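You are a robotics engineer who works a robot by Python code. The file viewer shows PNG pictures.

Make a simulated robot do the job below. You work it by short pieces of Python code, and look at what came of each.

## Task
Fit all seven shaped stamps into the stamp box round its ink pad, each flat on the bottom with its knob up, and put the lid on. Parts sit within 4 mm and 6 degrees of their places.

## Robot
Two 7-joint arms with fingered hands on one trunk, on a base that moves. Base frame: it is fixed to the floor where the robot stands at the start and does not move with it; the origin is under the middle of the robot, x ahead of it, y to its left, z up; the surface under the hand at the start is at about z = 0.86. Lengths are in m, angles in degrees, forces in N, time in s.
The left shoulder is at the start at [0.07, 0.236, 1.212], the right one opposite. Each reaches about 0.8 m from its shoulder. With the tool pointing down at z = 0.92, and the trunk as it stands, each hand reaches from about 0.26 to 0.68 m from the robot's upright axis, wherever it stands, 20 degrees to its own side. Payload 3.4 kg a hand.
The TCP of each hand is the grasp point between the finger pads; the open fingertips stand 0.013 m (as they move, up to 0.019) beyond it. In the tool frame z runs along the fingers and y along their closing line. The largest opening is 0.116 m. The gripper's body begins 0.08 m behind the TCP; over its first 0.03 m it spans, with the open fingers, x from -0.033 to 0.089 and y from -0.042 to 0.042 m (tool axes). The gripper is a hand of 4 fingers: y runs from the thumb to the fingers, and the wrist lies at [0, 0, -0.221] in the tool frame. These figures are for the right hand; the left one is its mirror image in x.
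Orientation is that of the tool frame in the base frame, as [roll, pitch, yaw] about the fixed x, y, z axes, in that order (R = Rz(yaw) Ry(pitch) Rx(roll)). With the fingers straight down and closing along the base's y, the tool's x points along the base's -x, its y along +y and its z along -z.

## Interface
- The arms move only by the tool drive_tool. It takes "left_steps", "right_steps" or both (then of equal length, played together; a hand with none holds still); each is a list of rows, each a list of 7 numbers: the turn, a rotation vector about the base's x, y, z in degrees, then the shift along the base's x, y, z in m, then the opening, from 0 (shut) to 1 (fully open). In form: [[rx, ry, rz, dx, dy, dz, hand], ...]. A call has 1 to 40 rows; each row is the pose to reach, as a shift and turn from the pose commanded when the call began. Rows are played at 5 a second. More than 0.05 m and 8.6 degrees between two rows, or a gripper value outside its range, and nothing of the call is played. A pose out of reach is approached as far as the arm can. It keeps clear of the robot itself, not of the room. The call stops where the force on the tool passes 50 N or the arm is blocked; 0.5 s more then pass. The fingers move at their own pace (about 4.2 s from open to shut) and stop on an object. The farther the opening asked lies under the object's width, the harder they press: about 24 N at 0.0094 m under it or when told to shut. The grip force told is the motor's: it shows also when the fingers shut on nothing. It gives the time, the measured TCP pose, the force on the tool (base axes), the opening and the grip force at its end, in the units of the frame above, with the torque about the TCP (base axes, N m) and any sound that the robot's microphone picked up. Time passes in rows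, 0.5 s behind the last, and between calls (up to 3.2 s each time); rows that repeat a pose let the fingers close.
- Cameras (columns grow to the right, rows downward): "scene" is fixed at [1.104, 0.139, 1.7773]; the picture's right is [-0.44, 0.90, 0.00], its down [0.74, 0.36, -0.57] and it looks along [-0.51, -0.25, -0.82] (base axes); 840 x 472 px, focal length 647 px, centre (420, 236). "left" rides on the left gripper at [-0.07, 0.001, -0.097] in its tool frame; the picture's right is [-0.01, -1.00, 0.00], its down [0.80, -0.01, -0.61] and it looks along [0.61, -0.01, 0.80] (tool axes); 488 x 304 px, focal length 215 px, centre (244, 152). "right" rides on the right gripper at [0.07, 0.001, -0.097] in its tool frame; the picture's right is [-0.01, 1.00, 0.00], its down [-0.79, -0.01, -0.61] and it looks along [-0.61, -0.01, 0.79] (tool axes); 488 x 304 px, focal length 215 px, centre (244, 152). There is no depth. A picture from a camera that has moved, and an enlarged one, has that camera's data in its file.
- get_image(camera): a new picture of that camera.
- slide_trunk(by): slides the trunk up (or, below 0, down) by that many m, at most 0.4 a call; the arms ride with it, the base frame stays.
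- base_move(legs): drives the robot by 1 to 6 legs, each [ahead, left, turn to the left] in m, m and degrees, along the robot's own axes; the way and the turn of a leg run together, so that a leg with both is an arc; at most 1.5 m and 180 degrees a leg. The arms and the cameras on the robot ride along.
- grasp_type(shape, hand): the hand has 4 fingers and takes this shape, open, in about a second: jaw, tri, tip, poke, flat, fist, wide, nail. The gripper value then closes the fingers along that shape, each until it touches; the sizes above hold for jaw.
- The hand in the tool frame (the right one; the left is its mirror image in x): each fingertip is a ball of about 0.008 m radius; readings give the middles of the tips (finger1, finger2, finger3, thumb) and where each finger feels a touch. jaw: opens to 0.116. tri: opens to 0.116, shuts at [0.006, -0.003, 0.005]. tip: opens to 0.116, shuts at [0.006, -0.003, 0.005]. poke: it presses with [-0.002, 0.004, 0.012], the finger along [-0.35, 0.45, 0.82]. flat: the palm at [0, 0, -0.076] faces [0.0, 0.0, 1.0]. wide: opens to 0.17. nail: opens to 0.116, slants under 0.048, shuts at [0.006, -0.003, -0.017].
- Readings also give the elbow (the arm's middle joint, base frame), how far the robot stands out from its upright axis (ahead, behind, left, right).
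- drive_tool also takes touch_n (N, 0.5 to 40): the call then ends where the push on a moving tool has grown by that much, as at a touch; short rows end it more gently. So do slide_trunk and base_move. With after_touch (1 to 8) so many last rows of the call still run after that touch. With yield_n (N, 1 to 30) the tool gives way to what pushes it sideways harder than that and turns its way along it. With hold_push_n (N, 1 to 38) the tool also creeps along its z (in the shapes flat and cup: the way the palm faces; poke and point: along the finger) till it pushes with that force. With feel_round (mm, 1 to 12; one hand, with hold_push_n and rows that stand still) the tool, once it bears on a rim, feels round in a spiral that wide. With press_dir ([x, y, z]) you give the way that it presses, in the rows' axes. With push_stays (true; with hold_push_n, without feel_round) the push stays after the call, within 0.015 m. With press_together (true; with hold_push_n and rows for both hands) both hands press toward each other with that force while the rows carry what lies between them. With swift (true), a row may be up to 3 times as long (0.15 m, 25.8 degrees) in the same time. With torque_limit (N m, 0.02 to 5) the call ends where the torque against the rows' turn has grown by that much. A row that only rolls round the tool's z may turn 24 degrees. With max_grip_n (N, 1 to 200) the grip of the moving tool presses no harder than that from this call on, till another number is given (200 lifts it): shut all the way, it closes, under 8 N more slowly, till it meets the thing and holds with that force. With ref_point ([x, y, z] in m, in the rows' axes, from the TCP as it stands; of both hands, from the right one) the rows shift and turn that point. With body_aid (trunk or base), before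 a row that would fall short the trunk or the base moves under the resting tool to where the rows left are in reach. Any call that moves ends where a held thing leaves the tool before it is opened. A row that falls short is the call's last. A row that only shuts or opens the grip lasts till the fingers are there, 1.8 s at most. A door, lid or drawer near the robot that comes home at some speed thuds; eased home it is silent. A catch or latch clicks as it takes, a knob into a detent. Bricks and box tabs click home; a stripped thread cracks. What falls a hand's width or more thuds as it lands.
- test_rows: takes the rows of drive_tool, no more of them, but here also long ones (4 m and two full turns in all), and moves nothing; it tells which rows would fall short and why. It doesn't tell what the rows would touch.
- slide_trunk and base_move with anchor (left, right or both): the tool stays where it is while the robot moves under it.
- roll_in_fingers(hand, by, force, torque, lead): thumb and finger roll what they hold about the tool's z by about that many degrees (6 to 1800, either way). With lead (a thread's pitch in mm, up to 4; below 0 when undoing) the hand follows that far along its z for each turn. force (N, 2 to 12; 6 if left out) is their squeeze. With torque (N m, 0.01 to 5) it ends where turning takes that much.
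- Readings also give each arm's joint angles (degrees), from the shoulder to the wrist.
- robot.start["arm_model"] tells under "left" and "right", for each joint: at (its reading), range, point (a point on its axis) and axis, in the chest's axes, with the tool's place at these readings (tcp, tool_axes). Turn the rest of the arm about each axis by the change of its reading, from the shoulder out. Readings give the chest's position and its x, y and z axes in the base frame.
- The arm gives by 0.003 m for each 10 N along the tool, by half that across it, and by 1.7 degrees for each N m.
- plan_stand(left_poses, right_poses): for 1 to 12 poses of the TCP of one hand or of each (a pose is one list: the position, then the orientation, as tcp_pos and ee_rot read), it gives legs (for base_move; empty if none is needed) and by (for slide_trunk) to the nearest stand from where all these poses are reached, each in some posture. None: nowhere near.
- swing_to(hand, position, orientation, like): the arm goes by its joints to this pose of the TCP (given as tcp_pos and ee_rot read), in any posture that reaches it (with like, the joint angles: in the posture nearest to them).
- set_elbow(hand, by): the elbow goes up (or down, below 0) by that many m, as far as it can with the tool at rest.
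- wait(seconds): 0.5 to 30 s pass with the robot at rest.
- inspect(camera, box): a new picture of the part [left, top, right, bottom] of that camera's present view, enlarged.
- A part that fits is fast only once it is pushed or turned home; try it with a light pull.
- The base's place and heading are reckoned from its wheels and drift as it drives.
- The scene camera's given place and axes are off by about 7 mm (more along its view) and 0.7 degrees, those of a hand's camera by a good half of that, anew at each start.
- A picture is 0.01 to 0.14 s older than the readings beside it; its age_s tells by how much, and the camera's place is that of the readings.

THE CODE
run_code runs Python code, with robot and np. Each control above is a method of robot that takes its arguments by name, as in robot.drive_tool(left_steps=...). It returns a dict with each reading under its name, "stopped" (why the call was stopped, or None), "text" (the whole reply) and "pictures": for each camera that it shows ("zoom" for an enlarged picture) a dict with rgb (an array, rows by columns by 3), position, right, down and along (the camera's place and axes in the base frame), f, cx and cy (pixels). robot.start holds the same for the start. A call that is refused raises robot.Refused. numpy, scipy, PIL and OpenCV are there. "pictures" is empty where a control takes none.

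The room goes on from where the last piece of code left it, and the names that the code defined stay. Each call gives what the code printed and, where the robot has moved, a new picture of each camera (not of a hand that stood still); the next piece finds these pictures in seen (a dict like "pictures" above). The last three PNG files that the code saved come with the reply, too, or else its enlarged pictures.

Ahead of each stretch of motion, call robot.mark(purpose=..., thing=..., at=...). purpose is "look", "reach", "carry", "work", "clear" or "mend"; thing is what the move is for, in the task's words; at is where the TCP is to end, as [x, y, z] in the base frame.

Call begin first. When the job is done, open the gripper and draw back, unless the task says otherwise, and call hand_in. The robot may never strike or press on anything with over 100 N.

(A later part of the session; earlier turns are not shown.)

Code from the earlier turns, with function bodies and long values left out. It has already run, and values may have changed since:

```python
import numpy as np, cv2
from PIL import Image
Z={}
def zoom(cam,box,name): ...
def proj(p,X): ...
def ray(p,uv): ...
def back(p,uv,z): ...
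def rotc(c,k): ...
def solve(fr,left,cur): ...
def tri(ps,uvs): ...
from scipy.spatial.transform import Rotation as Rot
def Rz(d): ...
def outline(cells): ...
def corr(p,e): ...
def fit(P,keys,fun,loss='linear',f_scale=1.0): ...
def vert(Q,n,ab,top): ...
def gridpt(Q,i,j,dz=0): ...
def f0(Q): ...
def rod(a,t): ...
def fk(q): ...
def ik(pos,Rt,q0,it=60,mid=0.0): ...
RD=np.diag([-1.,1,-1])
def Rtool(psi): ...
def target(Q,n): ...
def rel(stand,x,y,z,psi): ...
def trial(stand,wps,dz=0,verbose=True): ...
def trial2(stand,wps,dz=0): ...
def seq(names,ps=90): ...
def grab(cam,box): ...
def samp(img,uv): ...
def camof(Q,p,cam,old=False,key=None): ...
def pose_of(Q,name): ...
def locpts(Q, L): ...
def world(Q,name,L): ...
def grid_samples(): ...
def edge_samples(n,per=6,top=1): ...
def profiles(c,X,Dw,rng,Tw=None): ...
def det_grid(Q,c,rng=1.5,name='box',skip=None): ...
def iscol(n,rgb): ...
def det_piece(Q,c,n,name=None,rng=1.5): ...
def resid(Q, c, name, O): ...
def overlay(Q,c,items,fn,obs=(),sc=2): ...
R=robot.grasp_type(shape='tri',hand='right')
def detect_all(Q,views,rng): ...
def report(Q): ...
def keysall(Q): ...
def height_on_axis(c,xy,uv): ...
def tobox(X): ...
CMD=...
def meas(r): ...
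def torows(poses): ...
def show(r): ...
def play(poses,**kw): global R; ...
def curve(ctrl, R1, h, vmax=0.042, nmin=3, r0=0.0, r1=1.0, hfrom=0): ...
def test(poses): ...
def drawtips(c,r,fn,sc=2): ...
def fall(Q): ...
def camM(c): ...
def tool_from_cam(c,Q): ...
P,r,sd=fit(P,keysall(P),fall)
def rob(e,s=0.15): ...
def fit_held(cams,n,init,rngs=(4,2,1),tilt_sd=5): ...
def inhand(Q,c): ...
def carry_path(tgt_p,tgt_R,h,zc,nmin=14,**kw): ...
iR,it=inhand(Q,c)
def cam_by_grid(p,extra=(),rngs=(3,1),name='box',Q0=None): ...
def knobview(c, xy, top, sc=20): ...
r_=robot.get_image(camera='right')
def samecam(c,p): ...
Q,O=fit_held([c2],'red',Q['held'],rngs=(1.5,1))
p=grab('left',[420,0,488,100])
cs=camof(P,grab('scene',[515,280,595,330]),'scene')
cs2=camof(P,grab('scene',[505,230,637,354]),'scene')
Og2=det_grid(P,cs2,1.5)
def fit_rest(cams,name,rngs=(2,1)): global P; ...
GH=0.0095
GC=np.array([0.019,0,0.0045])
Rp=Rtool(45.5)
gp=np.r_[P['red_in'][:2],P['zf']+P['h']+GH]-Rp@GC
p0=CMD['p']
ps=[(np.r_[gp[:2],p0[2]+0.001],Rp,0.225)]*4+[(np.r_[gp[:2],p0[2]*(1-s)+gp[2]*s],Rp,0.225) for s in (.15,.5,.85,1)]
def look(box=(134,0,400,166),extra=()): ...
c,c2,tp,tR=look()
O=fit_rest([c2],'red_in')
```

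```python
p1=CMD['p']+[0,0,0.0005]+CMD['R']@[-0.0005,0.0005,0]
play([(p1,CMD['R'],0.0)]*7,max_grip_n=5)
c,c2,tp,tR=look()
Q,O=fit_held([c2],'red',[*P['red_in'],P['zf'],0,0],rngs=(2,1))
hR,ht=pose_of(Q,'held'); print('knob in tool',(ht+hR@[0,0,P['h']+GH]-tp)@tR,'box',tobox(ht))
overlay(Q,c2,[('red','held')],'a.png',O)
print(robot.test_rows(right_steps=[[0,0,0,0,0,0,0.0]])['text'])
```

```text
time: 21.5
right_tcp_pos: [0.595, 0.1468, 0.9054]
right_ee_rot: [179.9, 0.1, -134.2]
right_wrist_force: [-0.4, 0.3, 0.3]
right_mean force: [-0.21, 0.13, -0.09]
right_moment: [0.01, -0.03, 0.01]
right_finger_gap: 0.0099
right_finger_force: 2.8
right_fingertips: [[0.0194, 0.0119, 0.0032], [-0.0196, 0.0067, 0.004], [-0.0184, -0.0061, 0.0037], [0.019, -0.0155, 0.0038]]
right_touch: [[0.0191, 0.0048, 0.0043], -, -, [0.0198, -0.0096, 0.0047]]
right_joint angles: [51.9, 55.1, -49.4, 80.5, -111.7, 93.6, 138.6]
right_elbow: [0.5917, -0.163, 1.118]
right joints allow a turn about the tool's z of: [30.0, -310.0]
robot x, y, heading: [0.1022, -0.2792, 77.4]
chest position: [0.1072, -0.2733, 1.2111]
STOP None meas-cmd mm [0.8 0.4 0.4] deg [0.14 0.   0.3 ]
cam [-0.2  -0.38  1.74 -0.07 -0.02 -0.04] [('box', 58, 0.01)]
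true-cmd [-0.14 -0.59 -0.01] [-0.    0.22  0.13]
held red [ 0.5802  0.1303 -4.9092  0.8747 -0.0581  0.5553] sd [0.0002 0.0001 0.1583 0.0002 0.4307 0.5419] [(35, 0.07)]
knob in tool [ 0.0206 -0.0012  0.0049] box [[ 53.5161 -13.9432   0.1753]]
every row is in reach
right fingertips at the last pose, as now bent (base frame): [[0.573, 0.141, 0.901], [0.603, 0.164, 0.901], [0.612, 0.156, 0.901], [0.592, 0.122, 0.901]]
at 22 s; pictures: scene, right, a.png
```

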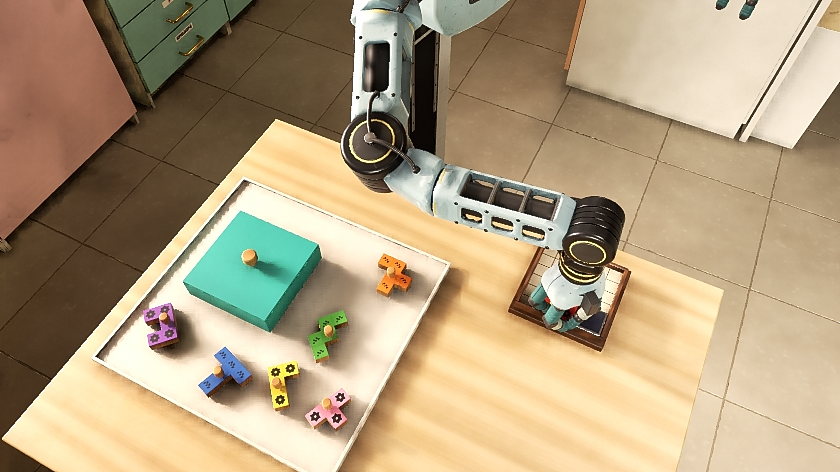

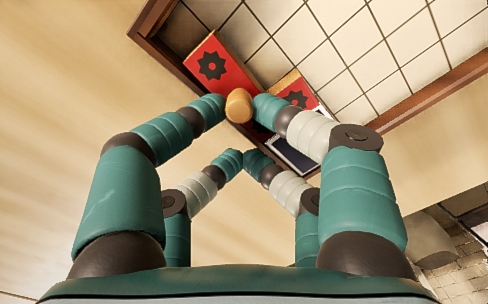

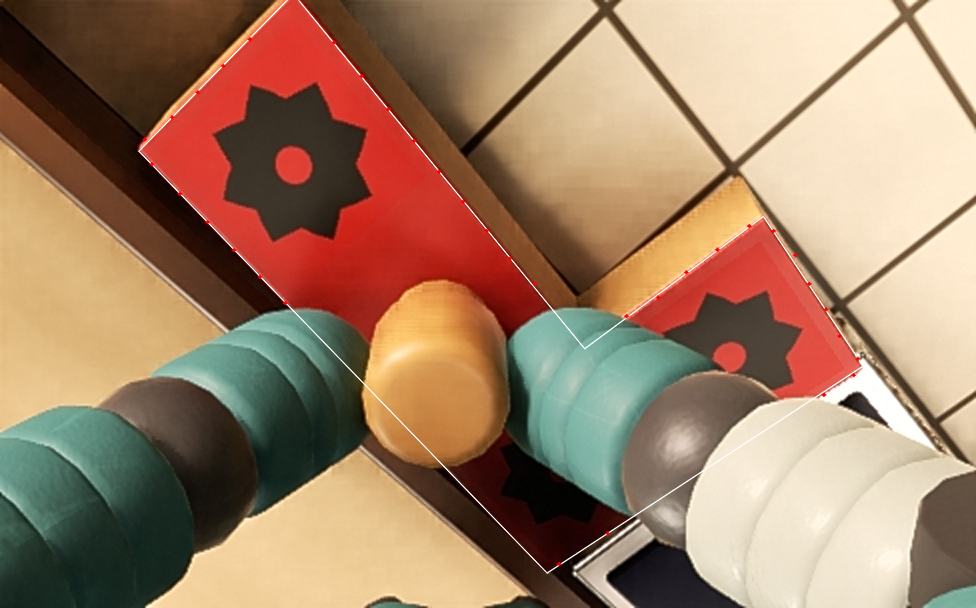

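```python
def move_about(ht,dR,dp,n=4,h=None):
    out=[]; rv=Rot.from_matrix(dR).as_rotvec()
    for i in range(1,n+1):
        e=(1-np.cos(np.pi*i/n))/2; Ri=Rot.from_rotvec(rv*e).as_matrix()
        out.append((ht+Ri@(CMD['p']-ht)+e*np.array(dp),Ri@CMD['R'],CMD['h'] if h is None else h))
    return out
def state(n,init=None,extra=(),rngs=(3,1.5,1),fn='a.png'):
    global c,c2,tp,tR,Q,hR,ht,iR,it
    c,Og=cam_by_grid(grab('right',(110,0,390,174)),extra); c2=samecam(c,grab('right',[149,18,339,150])); tp,tR=tool_from_cam(c,P)
    print('true-cmd',np.round((tp-CMD['p'])*1e3,2),np.round(Rot.from_matrix(tR@CMD['R'].T).as_rotvec(degrees=True),2))
    if init is None: init=pose6(tR@iR,tp+tR@it)
    Q,O=fit_held([c2],n,init,rngs=rngs); hR,ht=pose_of(Q,'held'); iR,it=inhand(Q,c); T=target(P,n)
    print('knob in tool',np.round((ht+hR@[0,0,P['h']+GH]-tp)@tR*1e3,2),'| off nominal',np.round(tobox(ht)[0]-tobox(np.r_[T[:2],P['zf']])[0],2),'yaw',round((Q['held'][2]-T[2]+180)%360-180,2),'tilt',np.round(Rot.from_matrix(hR@Rz(-Q['held'][2])).as_rotvec(degrees=True)[:2],2))
    overlay(Q,c2,[(n,'held')],fn,O)
def pose6(Rm,t):
    yaw=np.degrees(np.arctan2(Rm[1,0]-Rm[0,1],Rm[0,0]+Rm[1,1])); v=Rot.from_matrix(Rz(-yaw)@Rm).as_rotvec(degrees=True); return [t[0],t[1],yaw,t[2],v[0],v[1]]
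iR,it=inhand(Q,c); T=target(P,'red')
ps=move_about(ht,Rz(T[2]-Q['held'][2]),np.r_[T[:2],P['zf']+0.002]-ht,n=5)
play(ps); state('red')
```

```text
time: 22.8
right_tcp_pos: [0.5942, 0.1512, 0.906]
right_ee_rot: [179.8, 0.0, -130.2]
right_wrist_force: [-0.1, -0.5, 0.9]
right_moment: [0.0, -0.02, -0.02]
right_finger_gap: 0.0099
right_finger_force: 2.6
right_fingertips: [[0.0194, 0.0119, 0.0032], [-0.0196, 0.0067, 0.004], [-0.0184, -0.0061, 0.0037], [0.019, -0.0155, 0.0038]]
right_touch: [[0.0188, 0.0046, 0.0038], -, -, [0.0202, -0.0086, 0.0049]]
right_joint angles: [53.1, 54.0, -49.9, 79.0, -112.0, 93.9, 134.3]
right_elbow: [0.5868, -0.1582, 1.1194]
right joints allow a turn about the tool's z of: [40.0, -300.0]
robot x, y, heading: [0.1022, -0.2792, 77.4]
chest position: [0.1072, -0.2732, 1.2111]
STOP None meas-cmd mm [-0.3  0.9 -0.8] deg [0.13 0.15 0.17]
cam [ 0.42 -0.51  0.88  0.01 -0.09  0.13] [('box', 53, 0.01)]
true-cmd [-0.36  0.44 -0.54] [-0.06  0.19 -0.23]
held red [ 0.581   0.1338 -0.9289  0.8761 -0.8474  1.3807] sd [0.0001 0.0001 0.144  0.0002 0.4244 0.4952] [(38, 0.05)]
knob in tool [20.78 -1.27  4.78] | off nominal [-0.78  0.57  1.57] yaw -0.15 tilt [-0.82  1.39]
at 23 s; pictures: scene, right, a.png
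```

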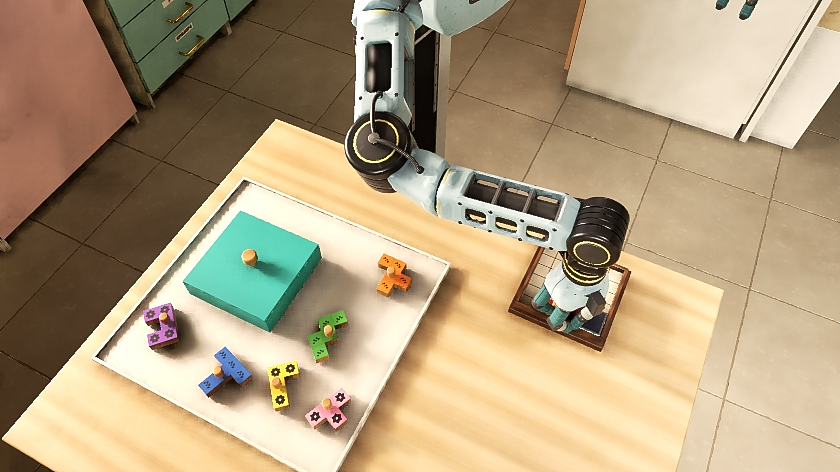

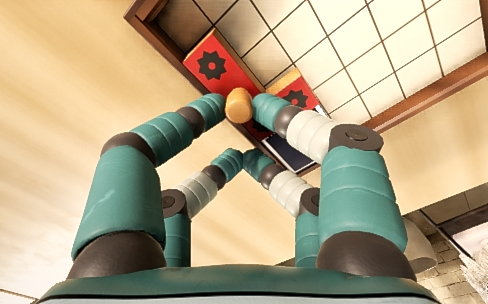

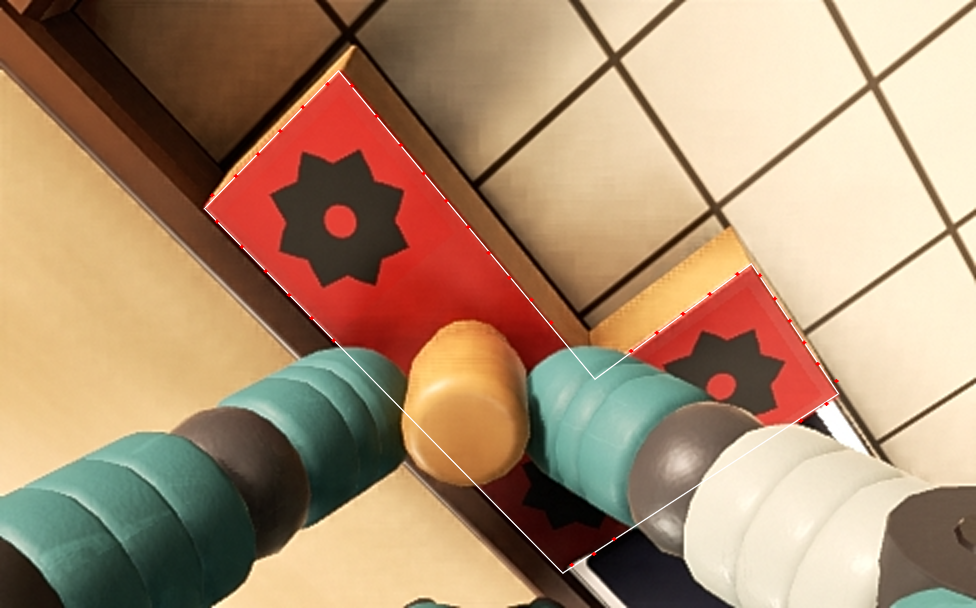

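```python
ps=move_about(ht,Rz(0.1),[0.0013,-0.0001,-0.0014],n=3)
play(ps); state('red')
```

```text
time: 23.7
right_tcp_pos: [0.5943, 0.1509, 0.9065]
right_ee_rot: [179.8, 0.0, -130.2]
right_wrist_force: [0.0, -0.7, -0.9]
right_moment: [-0.04, 0.0, 0.03]
right_finger_gap: 0.0099
right_finger_force: 2.4
right_fingertips: [[0.0192, 0.0121, 0.0031], [-0.0196, 0.0067, 0.004], [-0.0184, -0.0061, 0.0037], [0.019, -0.0155, 0.0038]]
right_touch: [[0.019, 0.0048, 0.0037], -, -, [0.0196, -0.0089, 0.0045]]
right_joint angles: [52.9, 54.1, -50.0, 78.9, -112.0, 93.7, 134.1]
right_elbow: [0.59, -0.1561, 1.1165]
right joints allow a turn about the tool's z of: [40.0, -300.0]
robot x, y, heading: [0.1022, -0.2792, 77.4]
chest position: [0.1072, -0.2732, 1.2111]
STOP None meas-cmd mm [-1.5  0.7  1.1] deg [0.13 0.15 0.07]
cam [-0.43  0.24 -0.07  0.02 -0.01 -0.02] [('box', 53, 0.0)]
true-cmd [-1.15  0.79  0.39] [-0.    0.11 -0.09]
held red [ 0.5813  0.1339 -0.4864  0.8756 -1.0701  1.8826] sd [0.0002 0.0001 0.1527 0.0002 0.3945 0.4937] [(38, 0.08)]
knob in tool [20.8  -1.27  4.76] | off nominal [-0.45  0.67  1.09] yaw 0.3 tilt [-1.05  1.89]
at 24 s; pictures: scene, a.png
```

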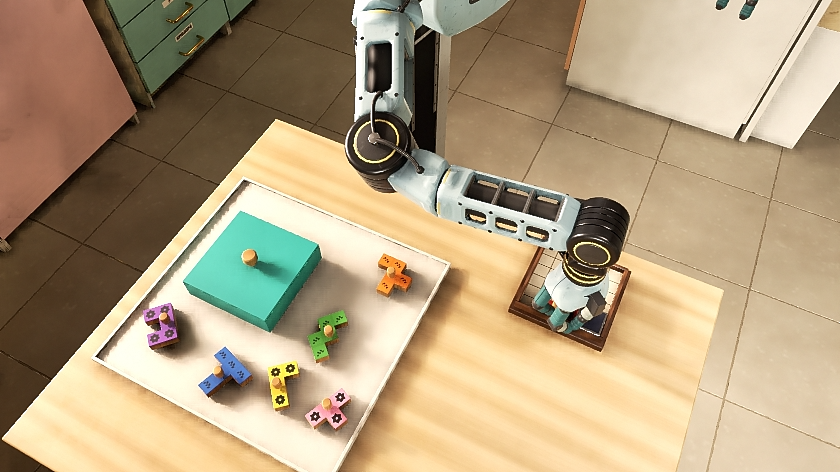

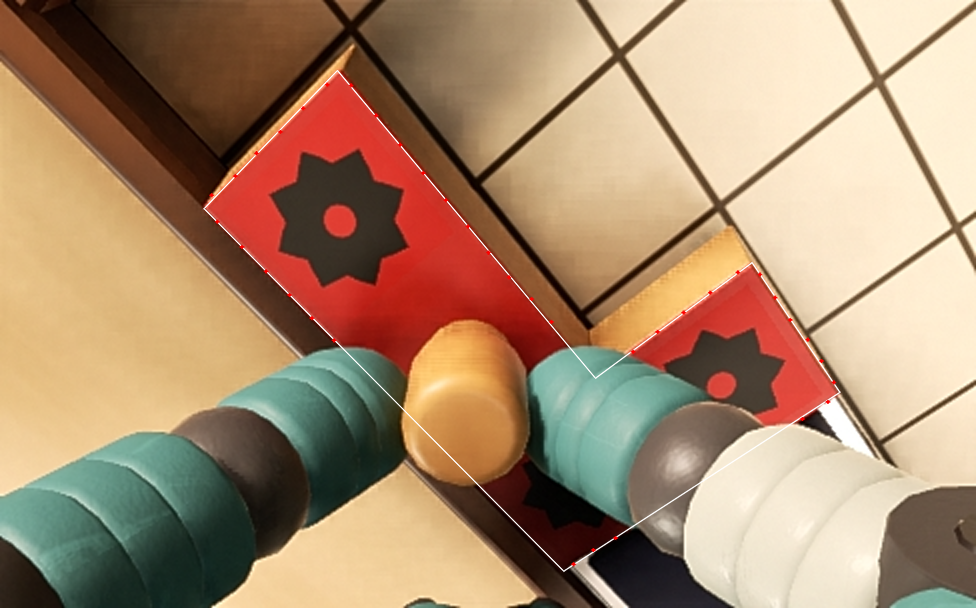

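```python
def release(n,up=0.03):
    p0=CMD['p'];Rm=CMD['R']
    robot.mark(purpose='clear',thing=NAME[n],at=(p0+[0,0,up]).tolist())
    play([(p0,Rm,0.165)]*2+[(p0+[0,0,up*s],Rm,hh) for s,hh in ((.1,.165),(.35,.19),(.7,.225),(1,.225))])
NAME={'red':'red L stamp','blue':'blue T stamp','green':'green W stamp','pink':'pink T stamp','orange':'orange F stamp','yellow':'yellow L stamp','purple':'purple U stamp'}
release('red')
P['red_in']=target(P,'red')
c,Og=cam_by_grid(grab('right',(120,0,380,162))); c2=samecam(c,grab('right',[174,20,324,122]))
O=fit_rest([c2],'red_in'); overlay(P,c2,[('red','red_in')],'a.png',O)
tp,tR=tool_from_cam(c,P); print((tp-CMD['p'])*1e3)
```

```text
time: 26.1
right_tcp_pos: [0.5974, 0.1502, 0.937]
right_ee_rot: [179.7, 0.0, -130.2]
right_wrist_force: [-0.1, 0.2, 0.4]
right_moment: [0.0, -0.05, -0.02]
right_finger_gap: 0.0242
right_finger_force: 0.1
right_fingertips: [[0.0187, 0.0207, 0.0047], [-0.019, 0.0217, 0.0051], [-0.0186, -0.0214, 0.0052], [0.0192, -0.0215, 0.0049]]
right_joint angles: [55.4, 55.2, -48.8, 80.5, -110.8, 97.5, 134.5]
right_elbow: [0.5927, -0.1586, 1.1299]
right joints allow a turn about the tool's z of: [40.0, -300.0]
robot x, y, heading: [0.1022, -0.2792, 77.4]
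chest position: [0.1072, -0.2733, 1.2111]
STOP None meas-cmd mm [ 1.6 -0.   1.6] deg [0.19 0.23 0.07]
cam [-0.62 -0.03  0.9  -0.03 -0.03 -0.02] [('box', 59, 0.01)]
red_in off nominal mm [1.  0.7] deg 0.17 [(48, 0.14)]
[ 0.6912 -0.8007  0.1496]
at 26 s; pictures: scene, right, a.png
```

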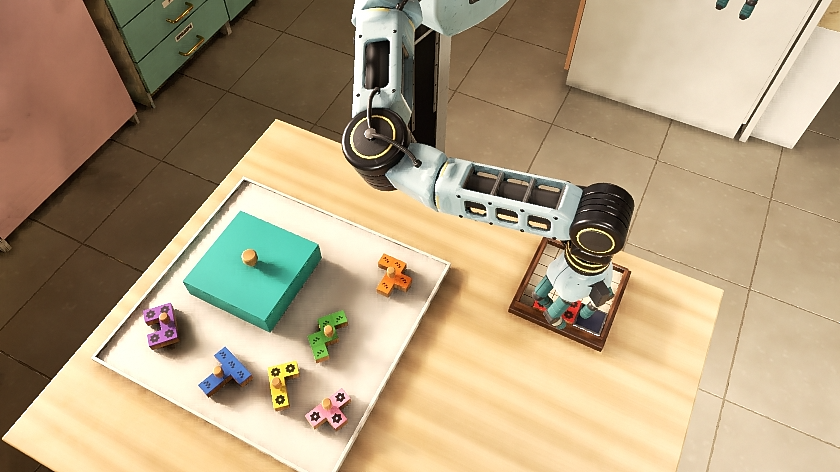

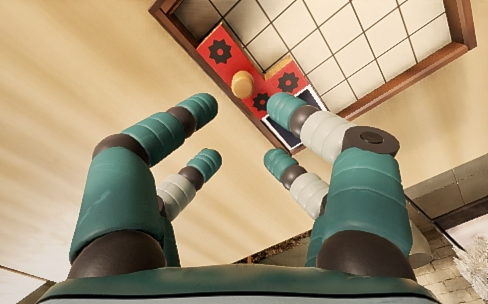

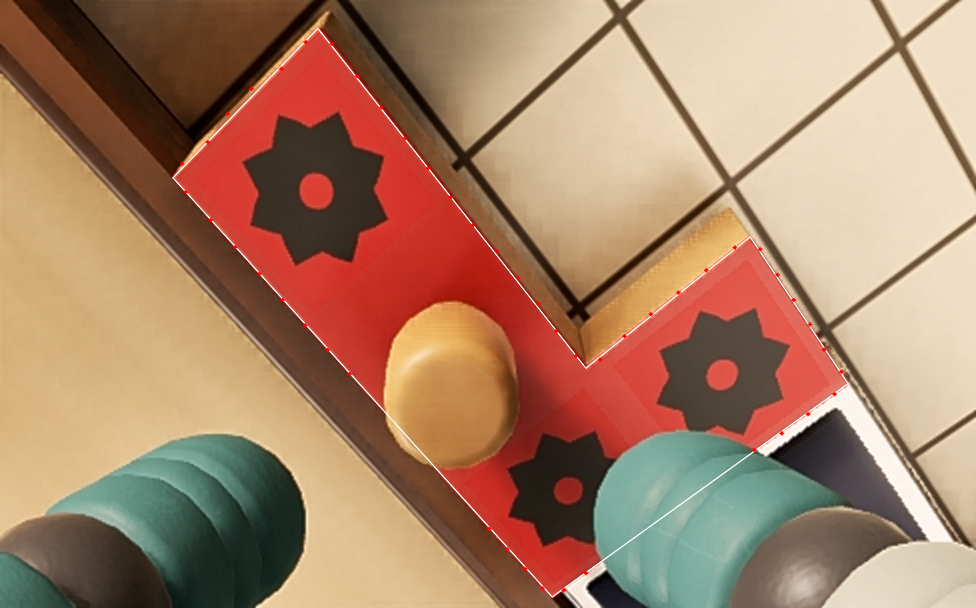

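```python
GH=0.011; GC=np.array([0.0192,-0.0006,0.0045])
PSI={'blue':180,'green':225,'pink':90,'orange':180,'yellow':135,'purple':180}
def psi_pick(n): return PSI[n]+P['box'][2]-(target(P,n)[2]-P[n][2])
def psi_now(): return np.degrees(np.arctan2(*(CMD['R']@RD)[[1,0],0]))
def lookahead(n,ps):
    T=target(P,n); R1=Rtool(PSI[n]+P['box'][2]); q=np.r_[T[:2],P['zf']+P['h']+GH]-R1@GC; p,Rp,h=ps[-1]
    more=[(p-[0,0,0.025],Rp,h),(p+[0,0,0.03],Rp,h),((p+q)/2+[0,0,0.05],Rot.from_rotvec(Rot.from_matrix(R1@Rp.T).as_rotvec()/2).as_matrix()@Rp,h),(q+[0,0,0.05],R1,h),(q,R1,h)]
    return test(ps+more)
def reach(n,go=True,zc=0.965):
    global gp,Rp,ps
    Rp=Rtool(psi_pick(n)); gp=np.r_[P[n][:2],P['zt']+P['h']+GH]-Rp@GC; hov=gp+[0,0,0.022]
    a=np.r_[CMD['p'][:2],zc]; b=np.r_[hov[:2],zc]
    ps=curve([a,b,b,hov],Rp,0.225,vmax=0.047,nmin=12,r0=0.05,r1=0.85)
    if lookahead(n,ps) and go:
        robot.mark(purpose='reach',thing=NAME[n],at=gp.tolist()); play(ps); see_tray(n)
def see_tray(n,fn='a.png'):
    # pose of the stamp relative to the hand, from the hand camera
    global c2,tp,tR,kt,Qt
    p=grab('right',[149,18,339,150]); c2=camof(P,p,'right'); tp,tR=tool_from_cam(c2,P)
    Qt,O=fit_held([c2],n,[*P[n],P['zt'],0,0],rngs=(3,1.5,1),tilt_sd=0.1)
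    Rm,t=pose_of(Qt,'held'); kt=(t+Rm@[0,0,P['h']+GH]-tp)@tR
    print('model',P[n],P['zt'],'knob in tool',np.round(kt*1e3,2)); overlay(Qt,c2,[(n,'held')],fn,O)
reach('blue')
```

```text
TEST 23 every row is in reach
time: 30.1
right_tcp_pos: [0.907, -0.257, 0.9185]
right_ee_rot: [-180.0, 0.3, -107.9]
right_wrist_force: [0.6, -0.6, -0.5]
right_moment: [0.0, 0.0, 0.04]
right_finger_gap: 0.0246
right_finger_force: 0.0
right_fingertips: [[0.0187, 0.0207, 0.0047], [-0.019, 0.0217, 0.0051], [-0.0186, -0.0214, 0.0052], [0.0192, -0.0215, 0.0049]]
right_joint angles: [39.7, 98.5, -77.2, 43.2, -56.5, 70.5, 35.0]
right_elbow: [0.616, -0.3243, 1.2256]
right joints allow a turn about the tool's z of: [140.0, -200.0]
robot x, y, heading: [0.1022, -0.2792, 77.4]
chest position: [0.1077, -0.2757, 1.2125]
STOP None meas-cmd mm [1.3 0.1 0.3] deg [ 0.29 -0.09  0.31]
held blue [ 0.9014 -0.2752 71.7967  0.8636 -0.0133  0.0239] sd [0.     0.0001 0.0839 0.0002 0.0959 0.0943] [(52, 0.05)]
model [ 0.9002 -0.2755 71.7919] 0.8647111554098544 knob in tool [17.45  0.56 27.11]
at 30 s; pictures: scene, right, a.png
```

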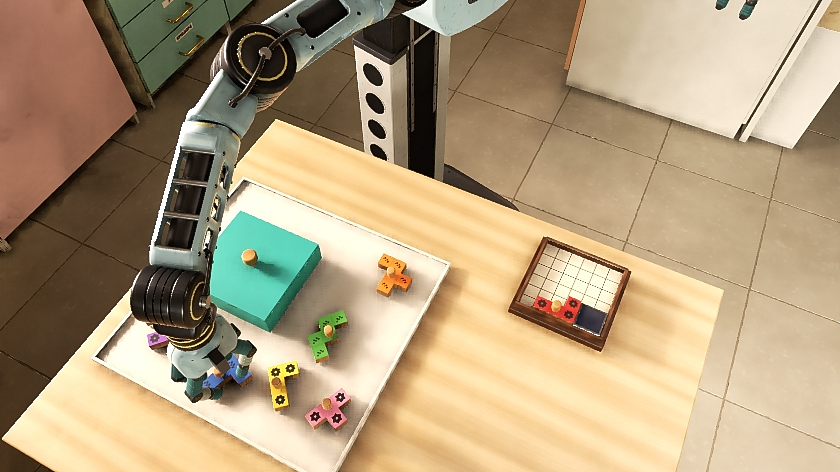

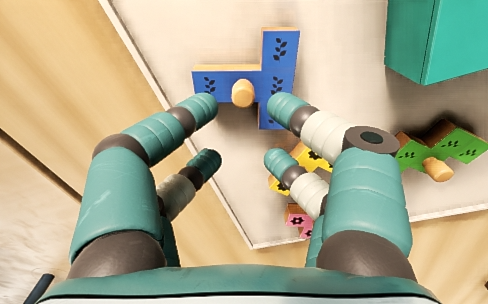

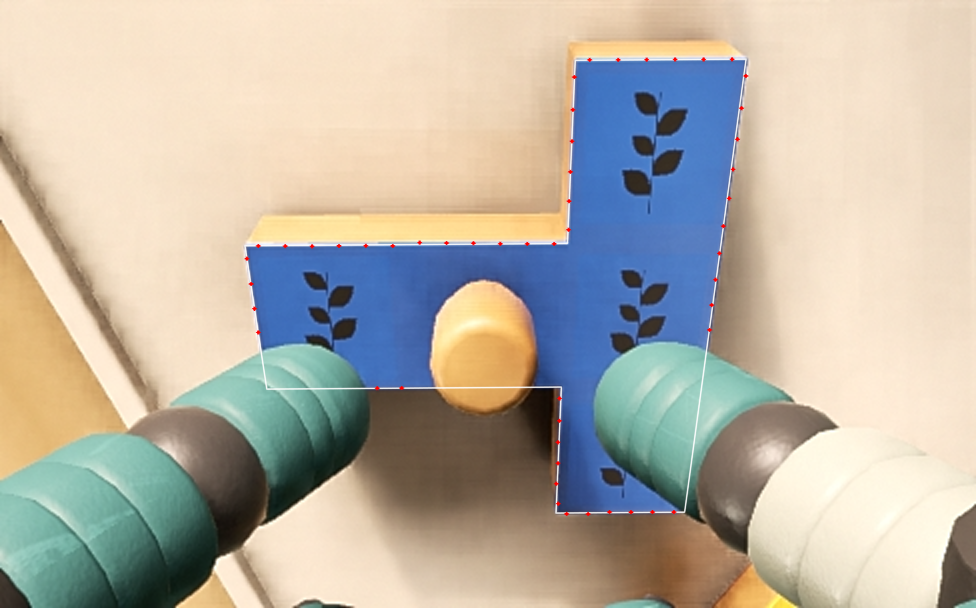

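```python
GC=np.array([0.0192,-0.0008,0.0045])
def descend(n):
    d=tR@(kt-GC); p0=CMD['p']
    play([(p0+d*[min(1,s*2.5),min(1,s*2.5),s],CMD['R'],0.19) for s in (.12,.4,.72,.93,1)]); see_tray(n)
def close(n):
    global Q,iR,it,c2,tp,tR,hR,ht
    d=tR@(kt-GC); p1=CMD['p']+(d if np.linalg.norm(d)>0.001 else 0)
    play([(p1,CMD['R'],0.0)]*3,max_grip_n=5)
    c2=camof(P,grab('right',[149,18,339,150]),'right'); tp,tR=tool_from_cam(c2,P)
    Q,O=fit_held([c2],n,Qt['held'],rngs=(3,1.5,1)); hR,ht=pose_of(Q,'held'); iR,it=inhand(Q,c2)
    print('knob in tool',np.round((ht+hR@[0,0,P['h']+GH]-tp)@tR*1e3,2)); overlay(Q,c2,[(n,'held')],'a.png',O)
descend('blue')
if np.linalg.norm(kt-GC)<0.002: close('blue')
```

```text
time: 32.1
right_tcp_pos: [0.9039, -0.2561, 0.8965]
right_ee_rot: [-180.0, 0.1, -108.0]
right_wrist_force: [1.3, -0.1, 2.7]
right_moment: [-0.06, -0.05, -0.01]
right_finger_gap: 0.022
right_finger_force: 0.0
right_fingertips: [[0.0191, 0.0199, 0.0057], [-0.0193, 0.0192, 0.0056], [-0.0197, -0.0184, 0.005], [0.0185, -0.0186, 0.005]]
right_touch: [[0.0207, 0.0202, 0.0133], -, -, [0.0202, -0.0209, 0.0135]]
right_joint angles: [38.5, 96.4, -79.7, 42.5, -54.1, 67.6, 34.6]
right_elbow: [0.6213, -0.3217, 1.2203]
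right joints allow a turn about the tool's z of: [130.0, -200.0]
robot x, y, heading: [0.1022, -0.2792, 77.4]
chest position: [0.1072, -0.2755, 1.2126]
STOP None meas-cmd mm [-1.  -1.1  0.9] deg [ 0.1  -0.03  0.21]
held blue [ 0.8994 -0.275  71.788   0.8639  0.0177  0.0343] sd [0.     0.0001 0.0737 0.0001 0.0946 0.0909] [(52, 0.07)]
model [ 0.9002 -0.2755 71.7919] 0.8647111554098544 knob in tool [19.34 -2.37  3.83]
time: 33.3
right_tcp_pos: [0.9062, -0.257, 0.8948]
right_ee_rot: [-180.0, 0.1, -108.0]
right_wrist_force: [0.6, 0.1, 1.0]
right_mean force: [0.62, -0.14, 1.59]
right_moment: [-0.04, -0.01, 0.02]
right_finger_gap: 0.006
right_finger_force: 5.0
right_fingertips: [[0.0192, 0.0144, 0.0034], [-0.0186, 0.0071, 0.0055], [-0.0187, -0.0062, 0.0049], [0.0187, -0.013, 0.005]]
right_touch: [[0.0185, 0.0075, 0.0047], -, -, [0.0189, -0.0114, 0.0099]]
right_joint angles: [38.5, 95.9, -79.4, 41.4, -54.2, 68.1, 34.1]
right_elbow: [0.6191, -0.3182, 1.2148]
right joints allow a turn about the tool's z of: [140.0, -200.0]
robot x, y, heading: [0.1022, -0.2792, 77.4]
chest position: [0.1075, -0.2756, 1.2125]
STOP None meas-cmd mm [-0.2 -1.4 -1.5] deg [ 0.1  -0.03  0.21]
held blue [ 0.8989 -0.2757 71.8767  0.8642  0.7149  0.3437] sd [0.0001 0.0001 0.1126 0.0001 0.3984 0.3105] [(44, 0.05)]
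knob in tool [18.71  0.35  4.11]
at 33 s; pictures: scene, right, a.png
```

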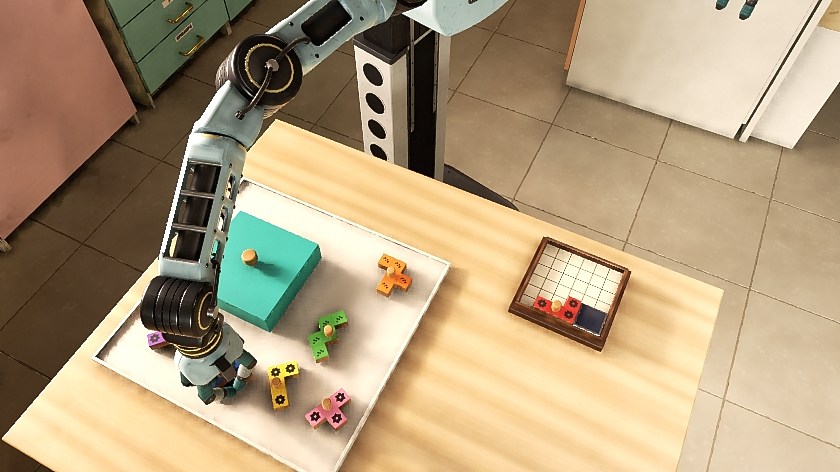

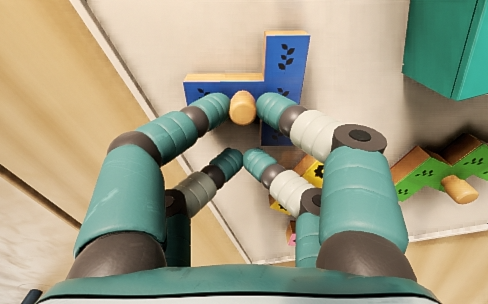

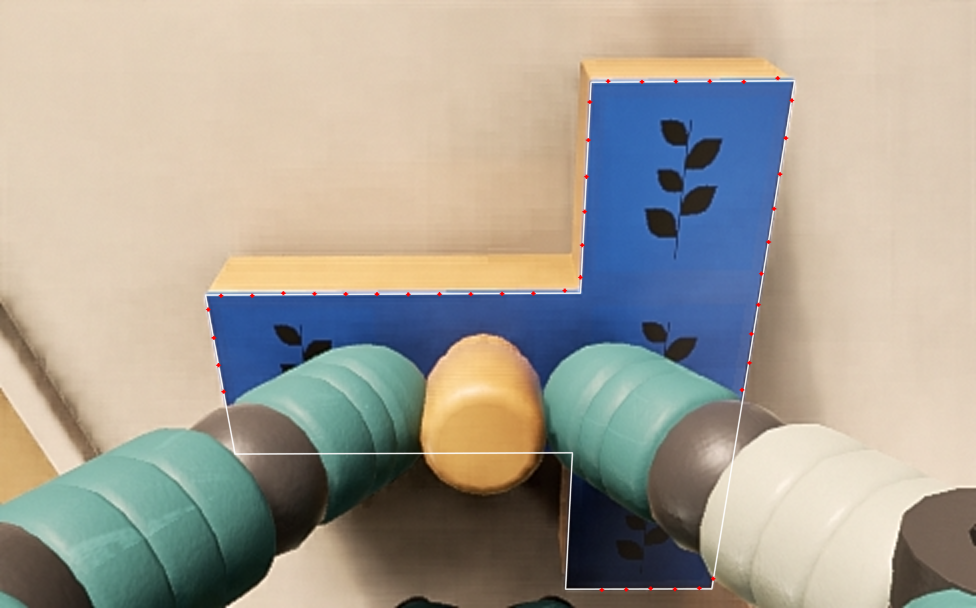

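```python
def see_held(n,fn='a.png'):
    global Q,iR,it,c2,tp,tR,hR,ht
    c2=camof(P,grab('right',[149,18,339,150]),'right'); tp,tR=tool_from_cam(c2,P)
    Q,O=fit_held([c2],n,pose6(tR@iR,tp+tR@it),rngs=(3,1.5,1)); hR,ht=pose_of(Q,'held'); iR,it=inhand(Q,c2)
    print('knob in tool',np.round((ht+hR@[0,0,P['h']+GH]-tp)@tR*1e3,2),'true-cmd',np.round((tp-CMD['p'])*1e3,1)); overlay(Q,c2,[(n,'held')],fn,O)
def lift(n,up=0.03):
    T=target(P,n); R1=Rz(T[2])@iR.T
    robot.mark(purpose='carry',thing=NAME[n],at=(np.r_[T[:2],P['zf']]-R1@it).tolist())
    p0=CMD['p']; play([(p0+[0,0,up*s],CMD['R'],0.0) for s in (.1,.35,.7,1)]); see_held(n)
lift('blue')
Z['sb1']=grab('scene',[505,262,637,354]); cs=camof(P,Z['sb1'],'scene'); O=fit_rest([cs],'red_in'); overlay(P,cs,[('red','red_in'),('box','box')],'b.png',O,sc=1)
```

```text
time: 34.7
right_tcp_pos: [0.9062, -0.2566, 0.9256]
right_ee_rot: [-180.0, 0.2, -108.1]
right_wrist_force: [0.2, 0.4, 0.0]
right_moment: [0.0, -0.02, 0.01]
right_finger_gap: 0.0065
right_finger_force: 4.8
right_fingertips: [[0.0188, 0.0137, 0.0036], [-0.0193, 0.0064, 0.0042], [-0.0191, -0.0065, 0.0039], [0.019, -0.0128, 0.0035]]
right_touch: [[0.0194, 0.0074, 0.0038], -, -, [0.0197, -0.0064, 0.0051]]
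right_joint angles: [39.1, 99.3, -75.3, 44.1, -57.7, 71.5, 35.9]
right_elbow: [0.6186, -0.3237, 1.2286]
right joints allow a turn about the tool's z of: [130.0, -210.0]
robot x, y, heading: [0.1022, -0.2792, 77.4]
chest position: [0.1078, -0.2756, 1.2125]
STOP None meas-cmd mm [-0.2 -1.  -0.7] deg [ 0.19 -0.06  0.11]
held blue [ 0.8983 -0.2737 71.9858  0.8953  0.7681  0.405 ] sd [0.0001 0.0001 0.1201 0.0001 0.3837 0.2818] [(43, 0.03)]
knob in tool [18.73  0.85  3.88] true-cmd [-1.1 -0.5 -0.1]
red_in off nominal mm [1.31 0.74] deg -0.32 [(55, 0.15)]
at 35 s; pictures: scene, right, a.png, b.png
```

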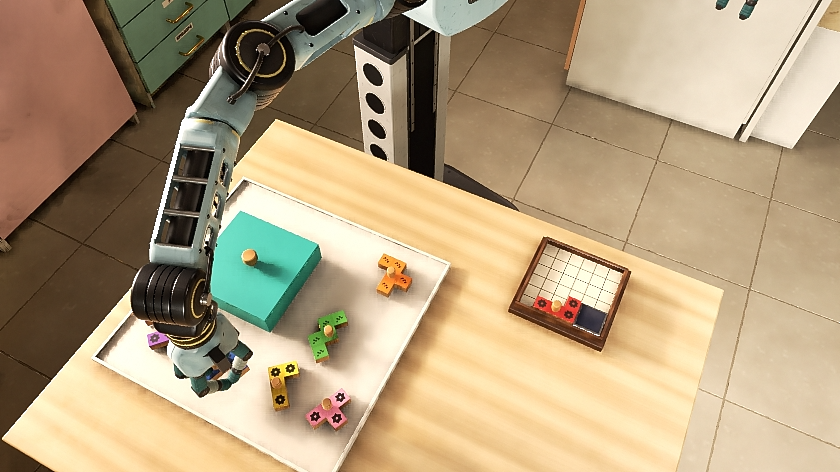

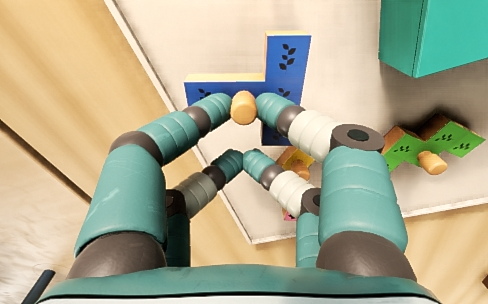

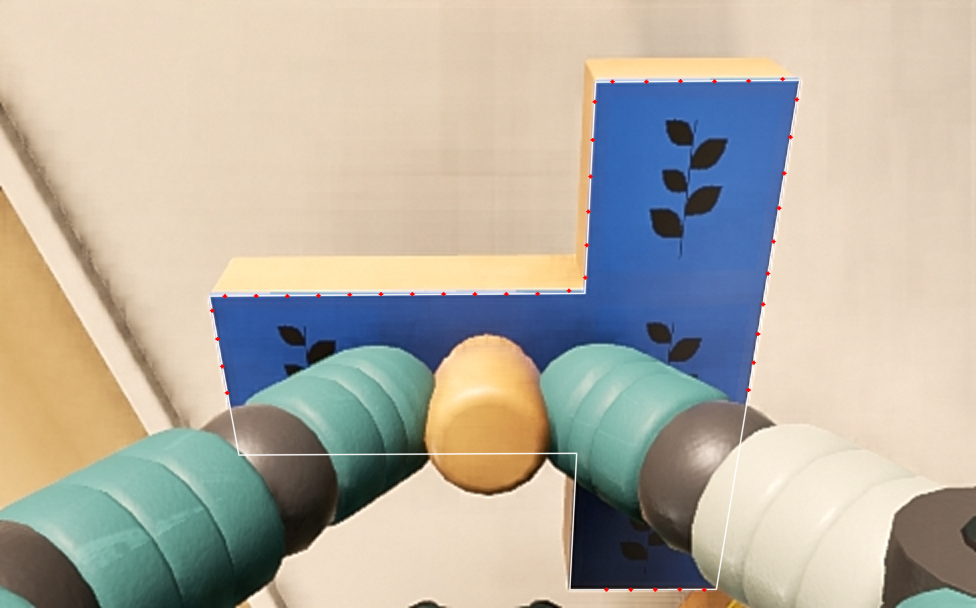

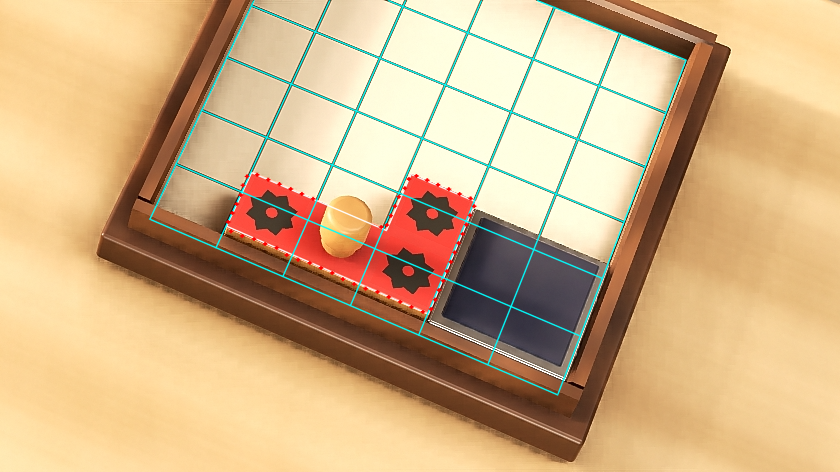

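```python
def level_R(Q,hR,yaw,gain=0.6):
    v=Rot.from_matrix(hR@Rz(-Q['held'][2])).as_rotvec()
    return Rz(yaw-Q['held'][2])@Rot.from_rotvec(-gain*v).as_matrix()
def carry(n,aim=(0,0),hz=0.021,zc=0.965,extra=()):
    global ps
    T=target(P,n); R1=level_R(Q,hR,T[2])@CMD['R']
    tg=np.r_[T[:2]+np.array(aim)*1e-3,P['zf']+hz]-R1@it-np.array([-0.0005,-0.0003,0])
    a=np.r_[CMD['p'][:2],zc]; b=np.r_[tg[:2],zc]
    ps=curve([a,a,b,b,b,tg],R1,0.0,nmin=14,r0=0.1,r1=0.82,vmax=0.046)
    if test(ps): play(ps); state(n,extra=extra)
carry('blue',aim=(-0.4,0.3))
```

```text
TEST 29 every row is in reach
time: 41.0
right_tcp_pos: [0.5405, 0.1116, 0.9271]
right_ee_rot: [-179.5, 0.4, -0.7]
right_wrist_force: [0.8, -0.8, -0.4]
right_moment: [-0.01, 0.04, 0.0]
right_finger_gap: 0.0065
right_finger_force: 4.9
right_fingertips: [[0.0188, 0.0137, 0.0036], [-0.0193, 0.0064, 0.0042], [-0.0191, -0.0065, 0.0039], [0.019, -0.0128, 0.0035]]
right_touch: [[0.0185, 0.0083, 0.0044], -, -, [0.0191, -0.005, 0.0052]]
right_joint angles: [49.5, 61.8, -50.1, 98.9, -107.2, 94.8, 17.8]
right_elbow: [0.6066, -0.188, 1.1307]
right joints allow a turn about the tool's z of: [160.0, -190.0]
robot x, y, heading: [0.1022, -0.2792, 77.4]
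chest position: [0.1065, -0.2743, 1.2121]
STOP None meas-cmd mm [-0.3 -1.8  0.6] deg [0.04 0.15 0.28]
cam [ 1.17 -1.1  -0.04 -0.03 -0.02 -0.03] [('box', 40, 0.02)]
true-cmd [-0.54 -0.57 -0.02] [ 0.03 -0.1   0.12]
held blue [  0.5593   0.1117 178.8334   0.8958  -0.1665  -0.0366] sd [0.0001 0.0001 0.1122 0.0001 0.3862 0.2693] [(49, 0.05)]
knob in tool [19.13  0.93  3.59] | off nominal [-0.12  0.18 21.3 ] yaw -0.38 tilt [0.17 0.03]
at 41 s; pictures: scene, right, a.png
```

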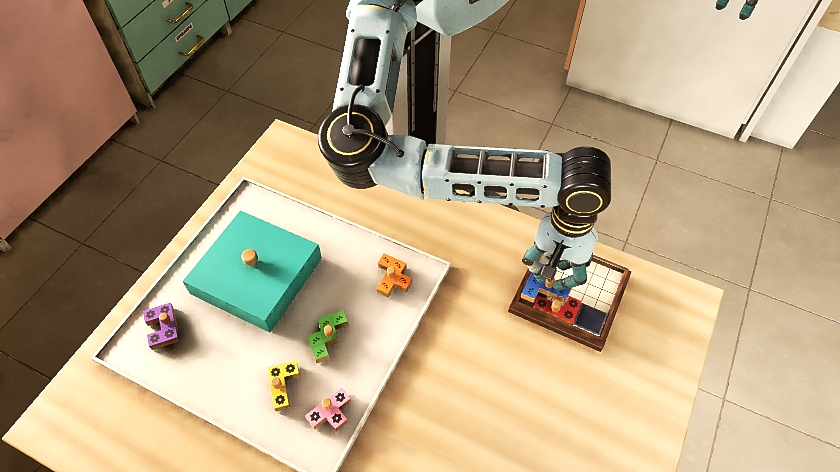

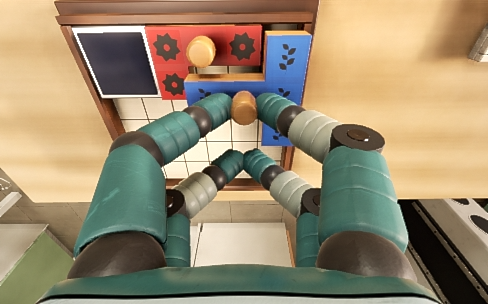

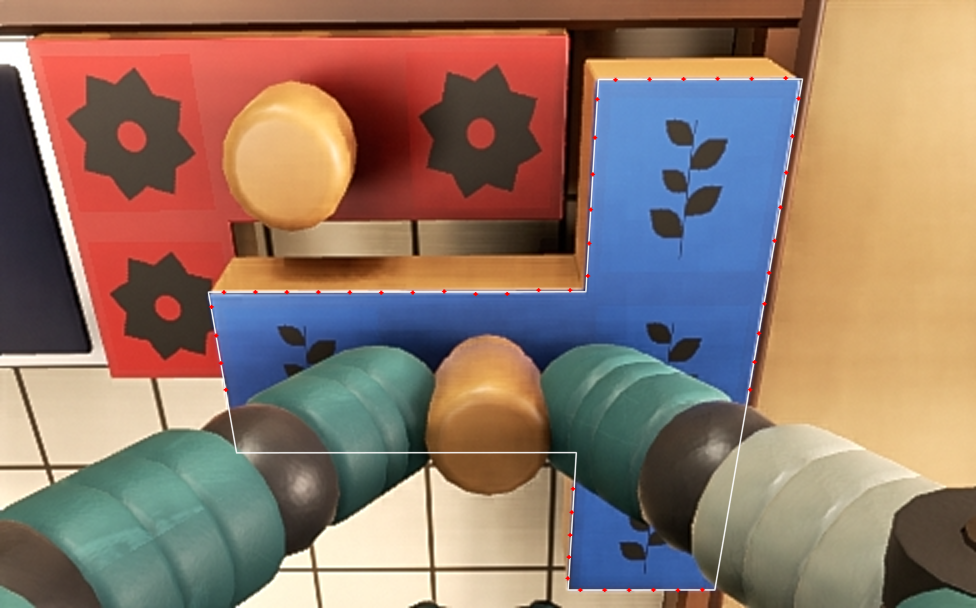

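```python
def insert(n,aim=(0,0),tuck=(0,0),zend=0.0004,extra=(),touch=2.5):
    T=target(P,n); d0=np.r_[T[:2]+np.array(aim)*1e-3-ht[:2],0]; d1=np.r_[(np.array(tuck)-aim)*1e-3,0]; z0=ht[2]-P['zf']
    rv=Rot.from_matrix(level_R(Q,hR,T[2],0.5)).as_rotvec(); ps=[]
    for z,e,t in [(z0-0.0012,.7,0),(min(z0-0.003,0.017),1,0),(0.0135,1,0),(0.0095,1,0),(0.0055,1,.2),(0.0022,1,.8),(zend,1,1)]:
        Ri=Rot.from_rotvec(rv*e).as_matrix(); ps.append((ht+Ri@(CMD['p']-ht)+e*d0+t*d1+[0,0,z-z0],Ri@CMD['R'],0.0))
    play(ps,touch_n=touch); state(n,extra=extra)
    if R['stopped']: CMD.update(p=tp.copy(),R=tR.copy())
insert('blue',aim=(-0.1,0.2),tuck=(0.8,-0.7))
```

```text
time: 43.6
right_tcp_pos: [0.5421, 0.1124, 0.9058]
right_ee_rot: [-179.6, 0.4, -0.2]
right_wrist_force: [0.1, 0.0, -0.4]
right_moment: [-0.01, -0.04, -0.01]
right_finger_gap: 0.0065
right_finger_force: 5.0
right_fingertips: [[0.0188, 0.0137, 0.0036], [-0.0193, 0.0064, 0.0042], [-0.0191, -0.0065, 0.0039], [0.019, -0.0128, 0.0035]]
right_touch: [[0.0194, 0.0077, 0.0045], -, -, [0.019, -0.0062, 0.0047]]
right_joint angles: [47.7, 61.3, -51.2, 97.6, -108.5, 92.1, 16.7]
right_elbow: [0.6026, -0.1916, 1.1234]
right joints allow a turn about the tool's z of: [170.0, -190.0]
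robot x, y, heading: [0.1022, -0.2792, 77.4]
chest position: [0.1065, -0.2744, 1.2121]
stopped in row 7 (right hand): the force on the tool changed by as much as was asked; the commanded pose now lies on the row's line, as far along as the tool got
STOP stopped in row 7 (right hand): the force on the tool changed by as much as was asked; the commanded pose now lies on the row's line, as far along as the tool got meas-cmd mm [ 0.4 -0.   0.2] deg [0.02 0.17 0.39]
cam [-0.27 -1.37 -0.4   0.14 -0.    0.05] [('box', 24, 0.01)]
true-cmd [-0.24  0.23 -0.4 ] [ 0.09 -0.1   0.11]
held blue [  0.5606   0.1114 179.1065   0.8747   0.5151   0.3332] sd [0.0001 0.0001 0.1111 0.0001 0.3867 0.26  ] [(47, 0.03)]
knob in tool [19.02  0.91  3.47] | off nominal [ 1.14 -0.14  0.13] yaw -0.11 tilt [-0.52 -0.33]
at 44 s; pictures: scene, right, a.png
```

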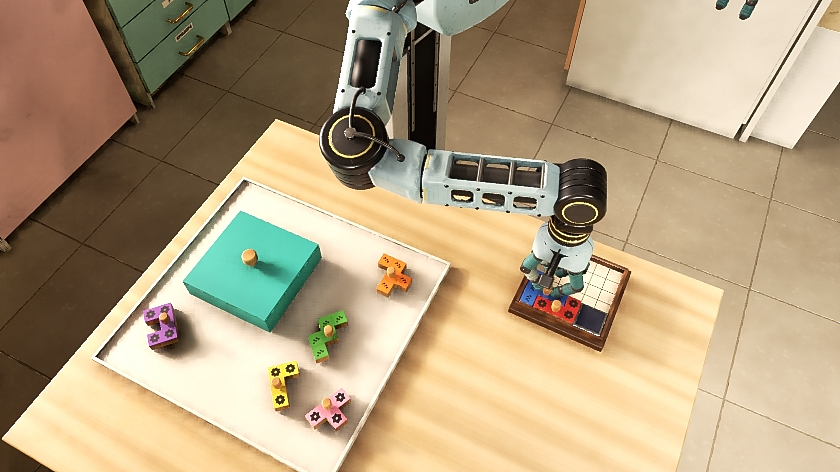

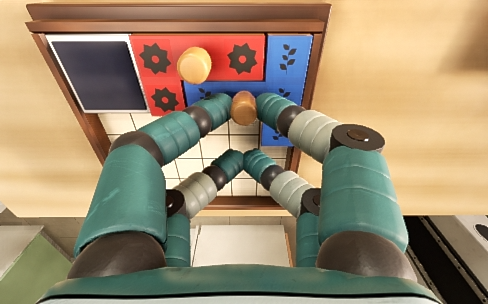

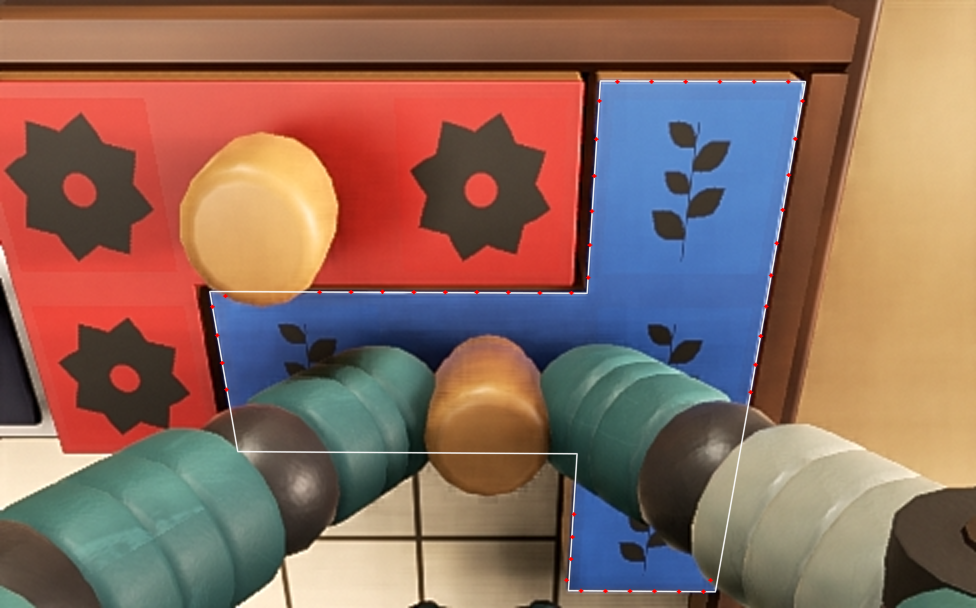

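```python
def release(n,up=0.028):
    p0=CMD['p'];Rm=CMD['R']
    robot.mark(purpose='clear',thing=NAME[n],at=(p0+[0,0,up]).tolist())
    play([(p0,Rm,0.165)]+[(p0+[0,0,up*s],Rm,hh) for s,hh in ((.1,.165),(.35,.19),(.7,.225),(1,.225))])
PLACED=['red']
def check_placed(n):
    global c,c2,tp,tR
    P[n+'_in']=np.array(Q['held'][:3]); T=target(P,n); P[n+'_in'][2]=T[2]+(P[n+'_in'][2]-T[2]+180)%360-180
    c,Og=cam_by_grid(grab('right',(110,0,390,174)),[m+'_in' for m in PLACED]); c2=samecam(c,grab('right',[149,10,339,135]))
    if n not in PLACED: PLACED.append(n)
    O=fit_rest([c2],n+'_in'); overlay(P,c2,[(m,m+'_in') for m in PLACED],'b.png',O)
    tp,tR=tool_from_cam(c,P); print('true-cmd',(tp-CMD['p'])*1e3)
    return np.linalg.norm(P[n+'_in'][:2]-T[:2])<0.002 and abs(P[n+'_in'][2]-T[2])<1.2
release('blue')
if check_placed('blue'): reach('green')
```

```text
time: 45.7
right_tcp_pos: [0.5418, 0.1114, 0.9356]
right_ee_rot: [-179.6, 0.4, -0.2]
right_wrist_force: [-1.1, -0.6, 0.1]
right_moment: [0.0, 0.0, -0.02]
right_finger_gap: 0.0268
right_finger_force: 0.0
right_fingertips: [[0.0192, 0.0212, 0.0042], [-0.0185, 0.0207, 0.0037], [-0.019, -0.0206, 0.0039], [0.0194, -0.021, 0.0047]]
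right_joint angles: [50.2, 62.1, -49.7, 99.2, -106.6, 95.8, 17.3]
right_elbow: [0.6043, -0.1904, 1.1354]
right joints allow a turn about the tool's z of: [160.0, -190.0]
robot x, y, heading: [0.1022, -0.2792, 77.4]
chest position: [0.1064, -0.2744, 1.2121]
STOP None meas-cmd mm [ 0.4 -1.2  2.4] deg [-0.06  0.27  0.28]
cam [ 0.11 -2.    0.24 -0.07  0.17  0.  ] [('box', 75, 0.02), ('red_in', 54, 0.11)]
blue_in off nominal mm [1.18 0.19] deg -0.08 [(55, 0.11)]
true-cmd [ 0.191  -0.3138  1.1395]
TEST 18 every row is in reach
time: 48.7
right_tcp_pos: [0.754, -0.1658, 0.92]
right_ee_rot: [179.8, 0.4, 2.8]
right_wrist_force: [0.5, 1.1, 0.1]
right_moment: [0.0, -0.01, -0.03]
right_finger_gap: 0.0272
right_finger_force: 0.1
right_fingertips: [[0.0192, 0.0212, 0.0042], [-0.0185, 0.0207, 0.0037], [-0.019, -0.0206, 0.0039], [0.0194, -0.021, 0.0047]]
right_joint angles: [41.1, 116.8, -74.5, 99.0, -72.0, 59.1, -35.3]
right_elbow: [0.5889, -0.3751, 1.289]
right joints allow a turn about the tool's z of: [270.0, -130.0]
robot x, y, heading: [0.1022, -0.2792, 77.4]
chest position: [0.1074, -0.2752, 1.2115]
STOP None meas-cmd mm [ 1.2 -0.5  1.8] deg [-0.22  0.39  0.05]
held green [ 0.7716 -0.1634 47.3161  0.8646 -0.0049 -0.0171] sd [0.0001 0.     0.0836 0.0002 0.095  0.0968] [(52, 0.07)]
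model [ 0.7719 -0.1636 47.7512] 0.8647111554098544 knob in tool [18.7  -2.27 27.88]
at 49 s; pictures: scene, right, b.png, a.png
```

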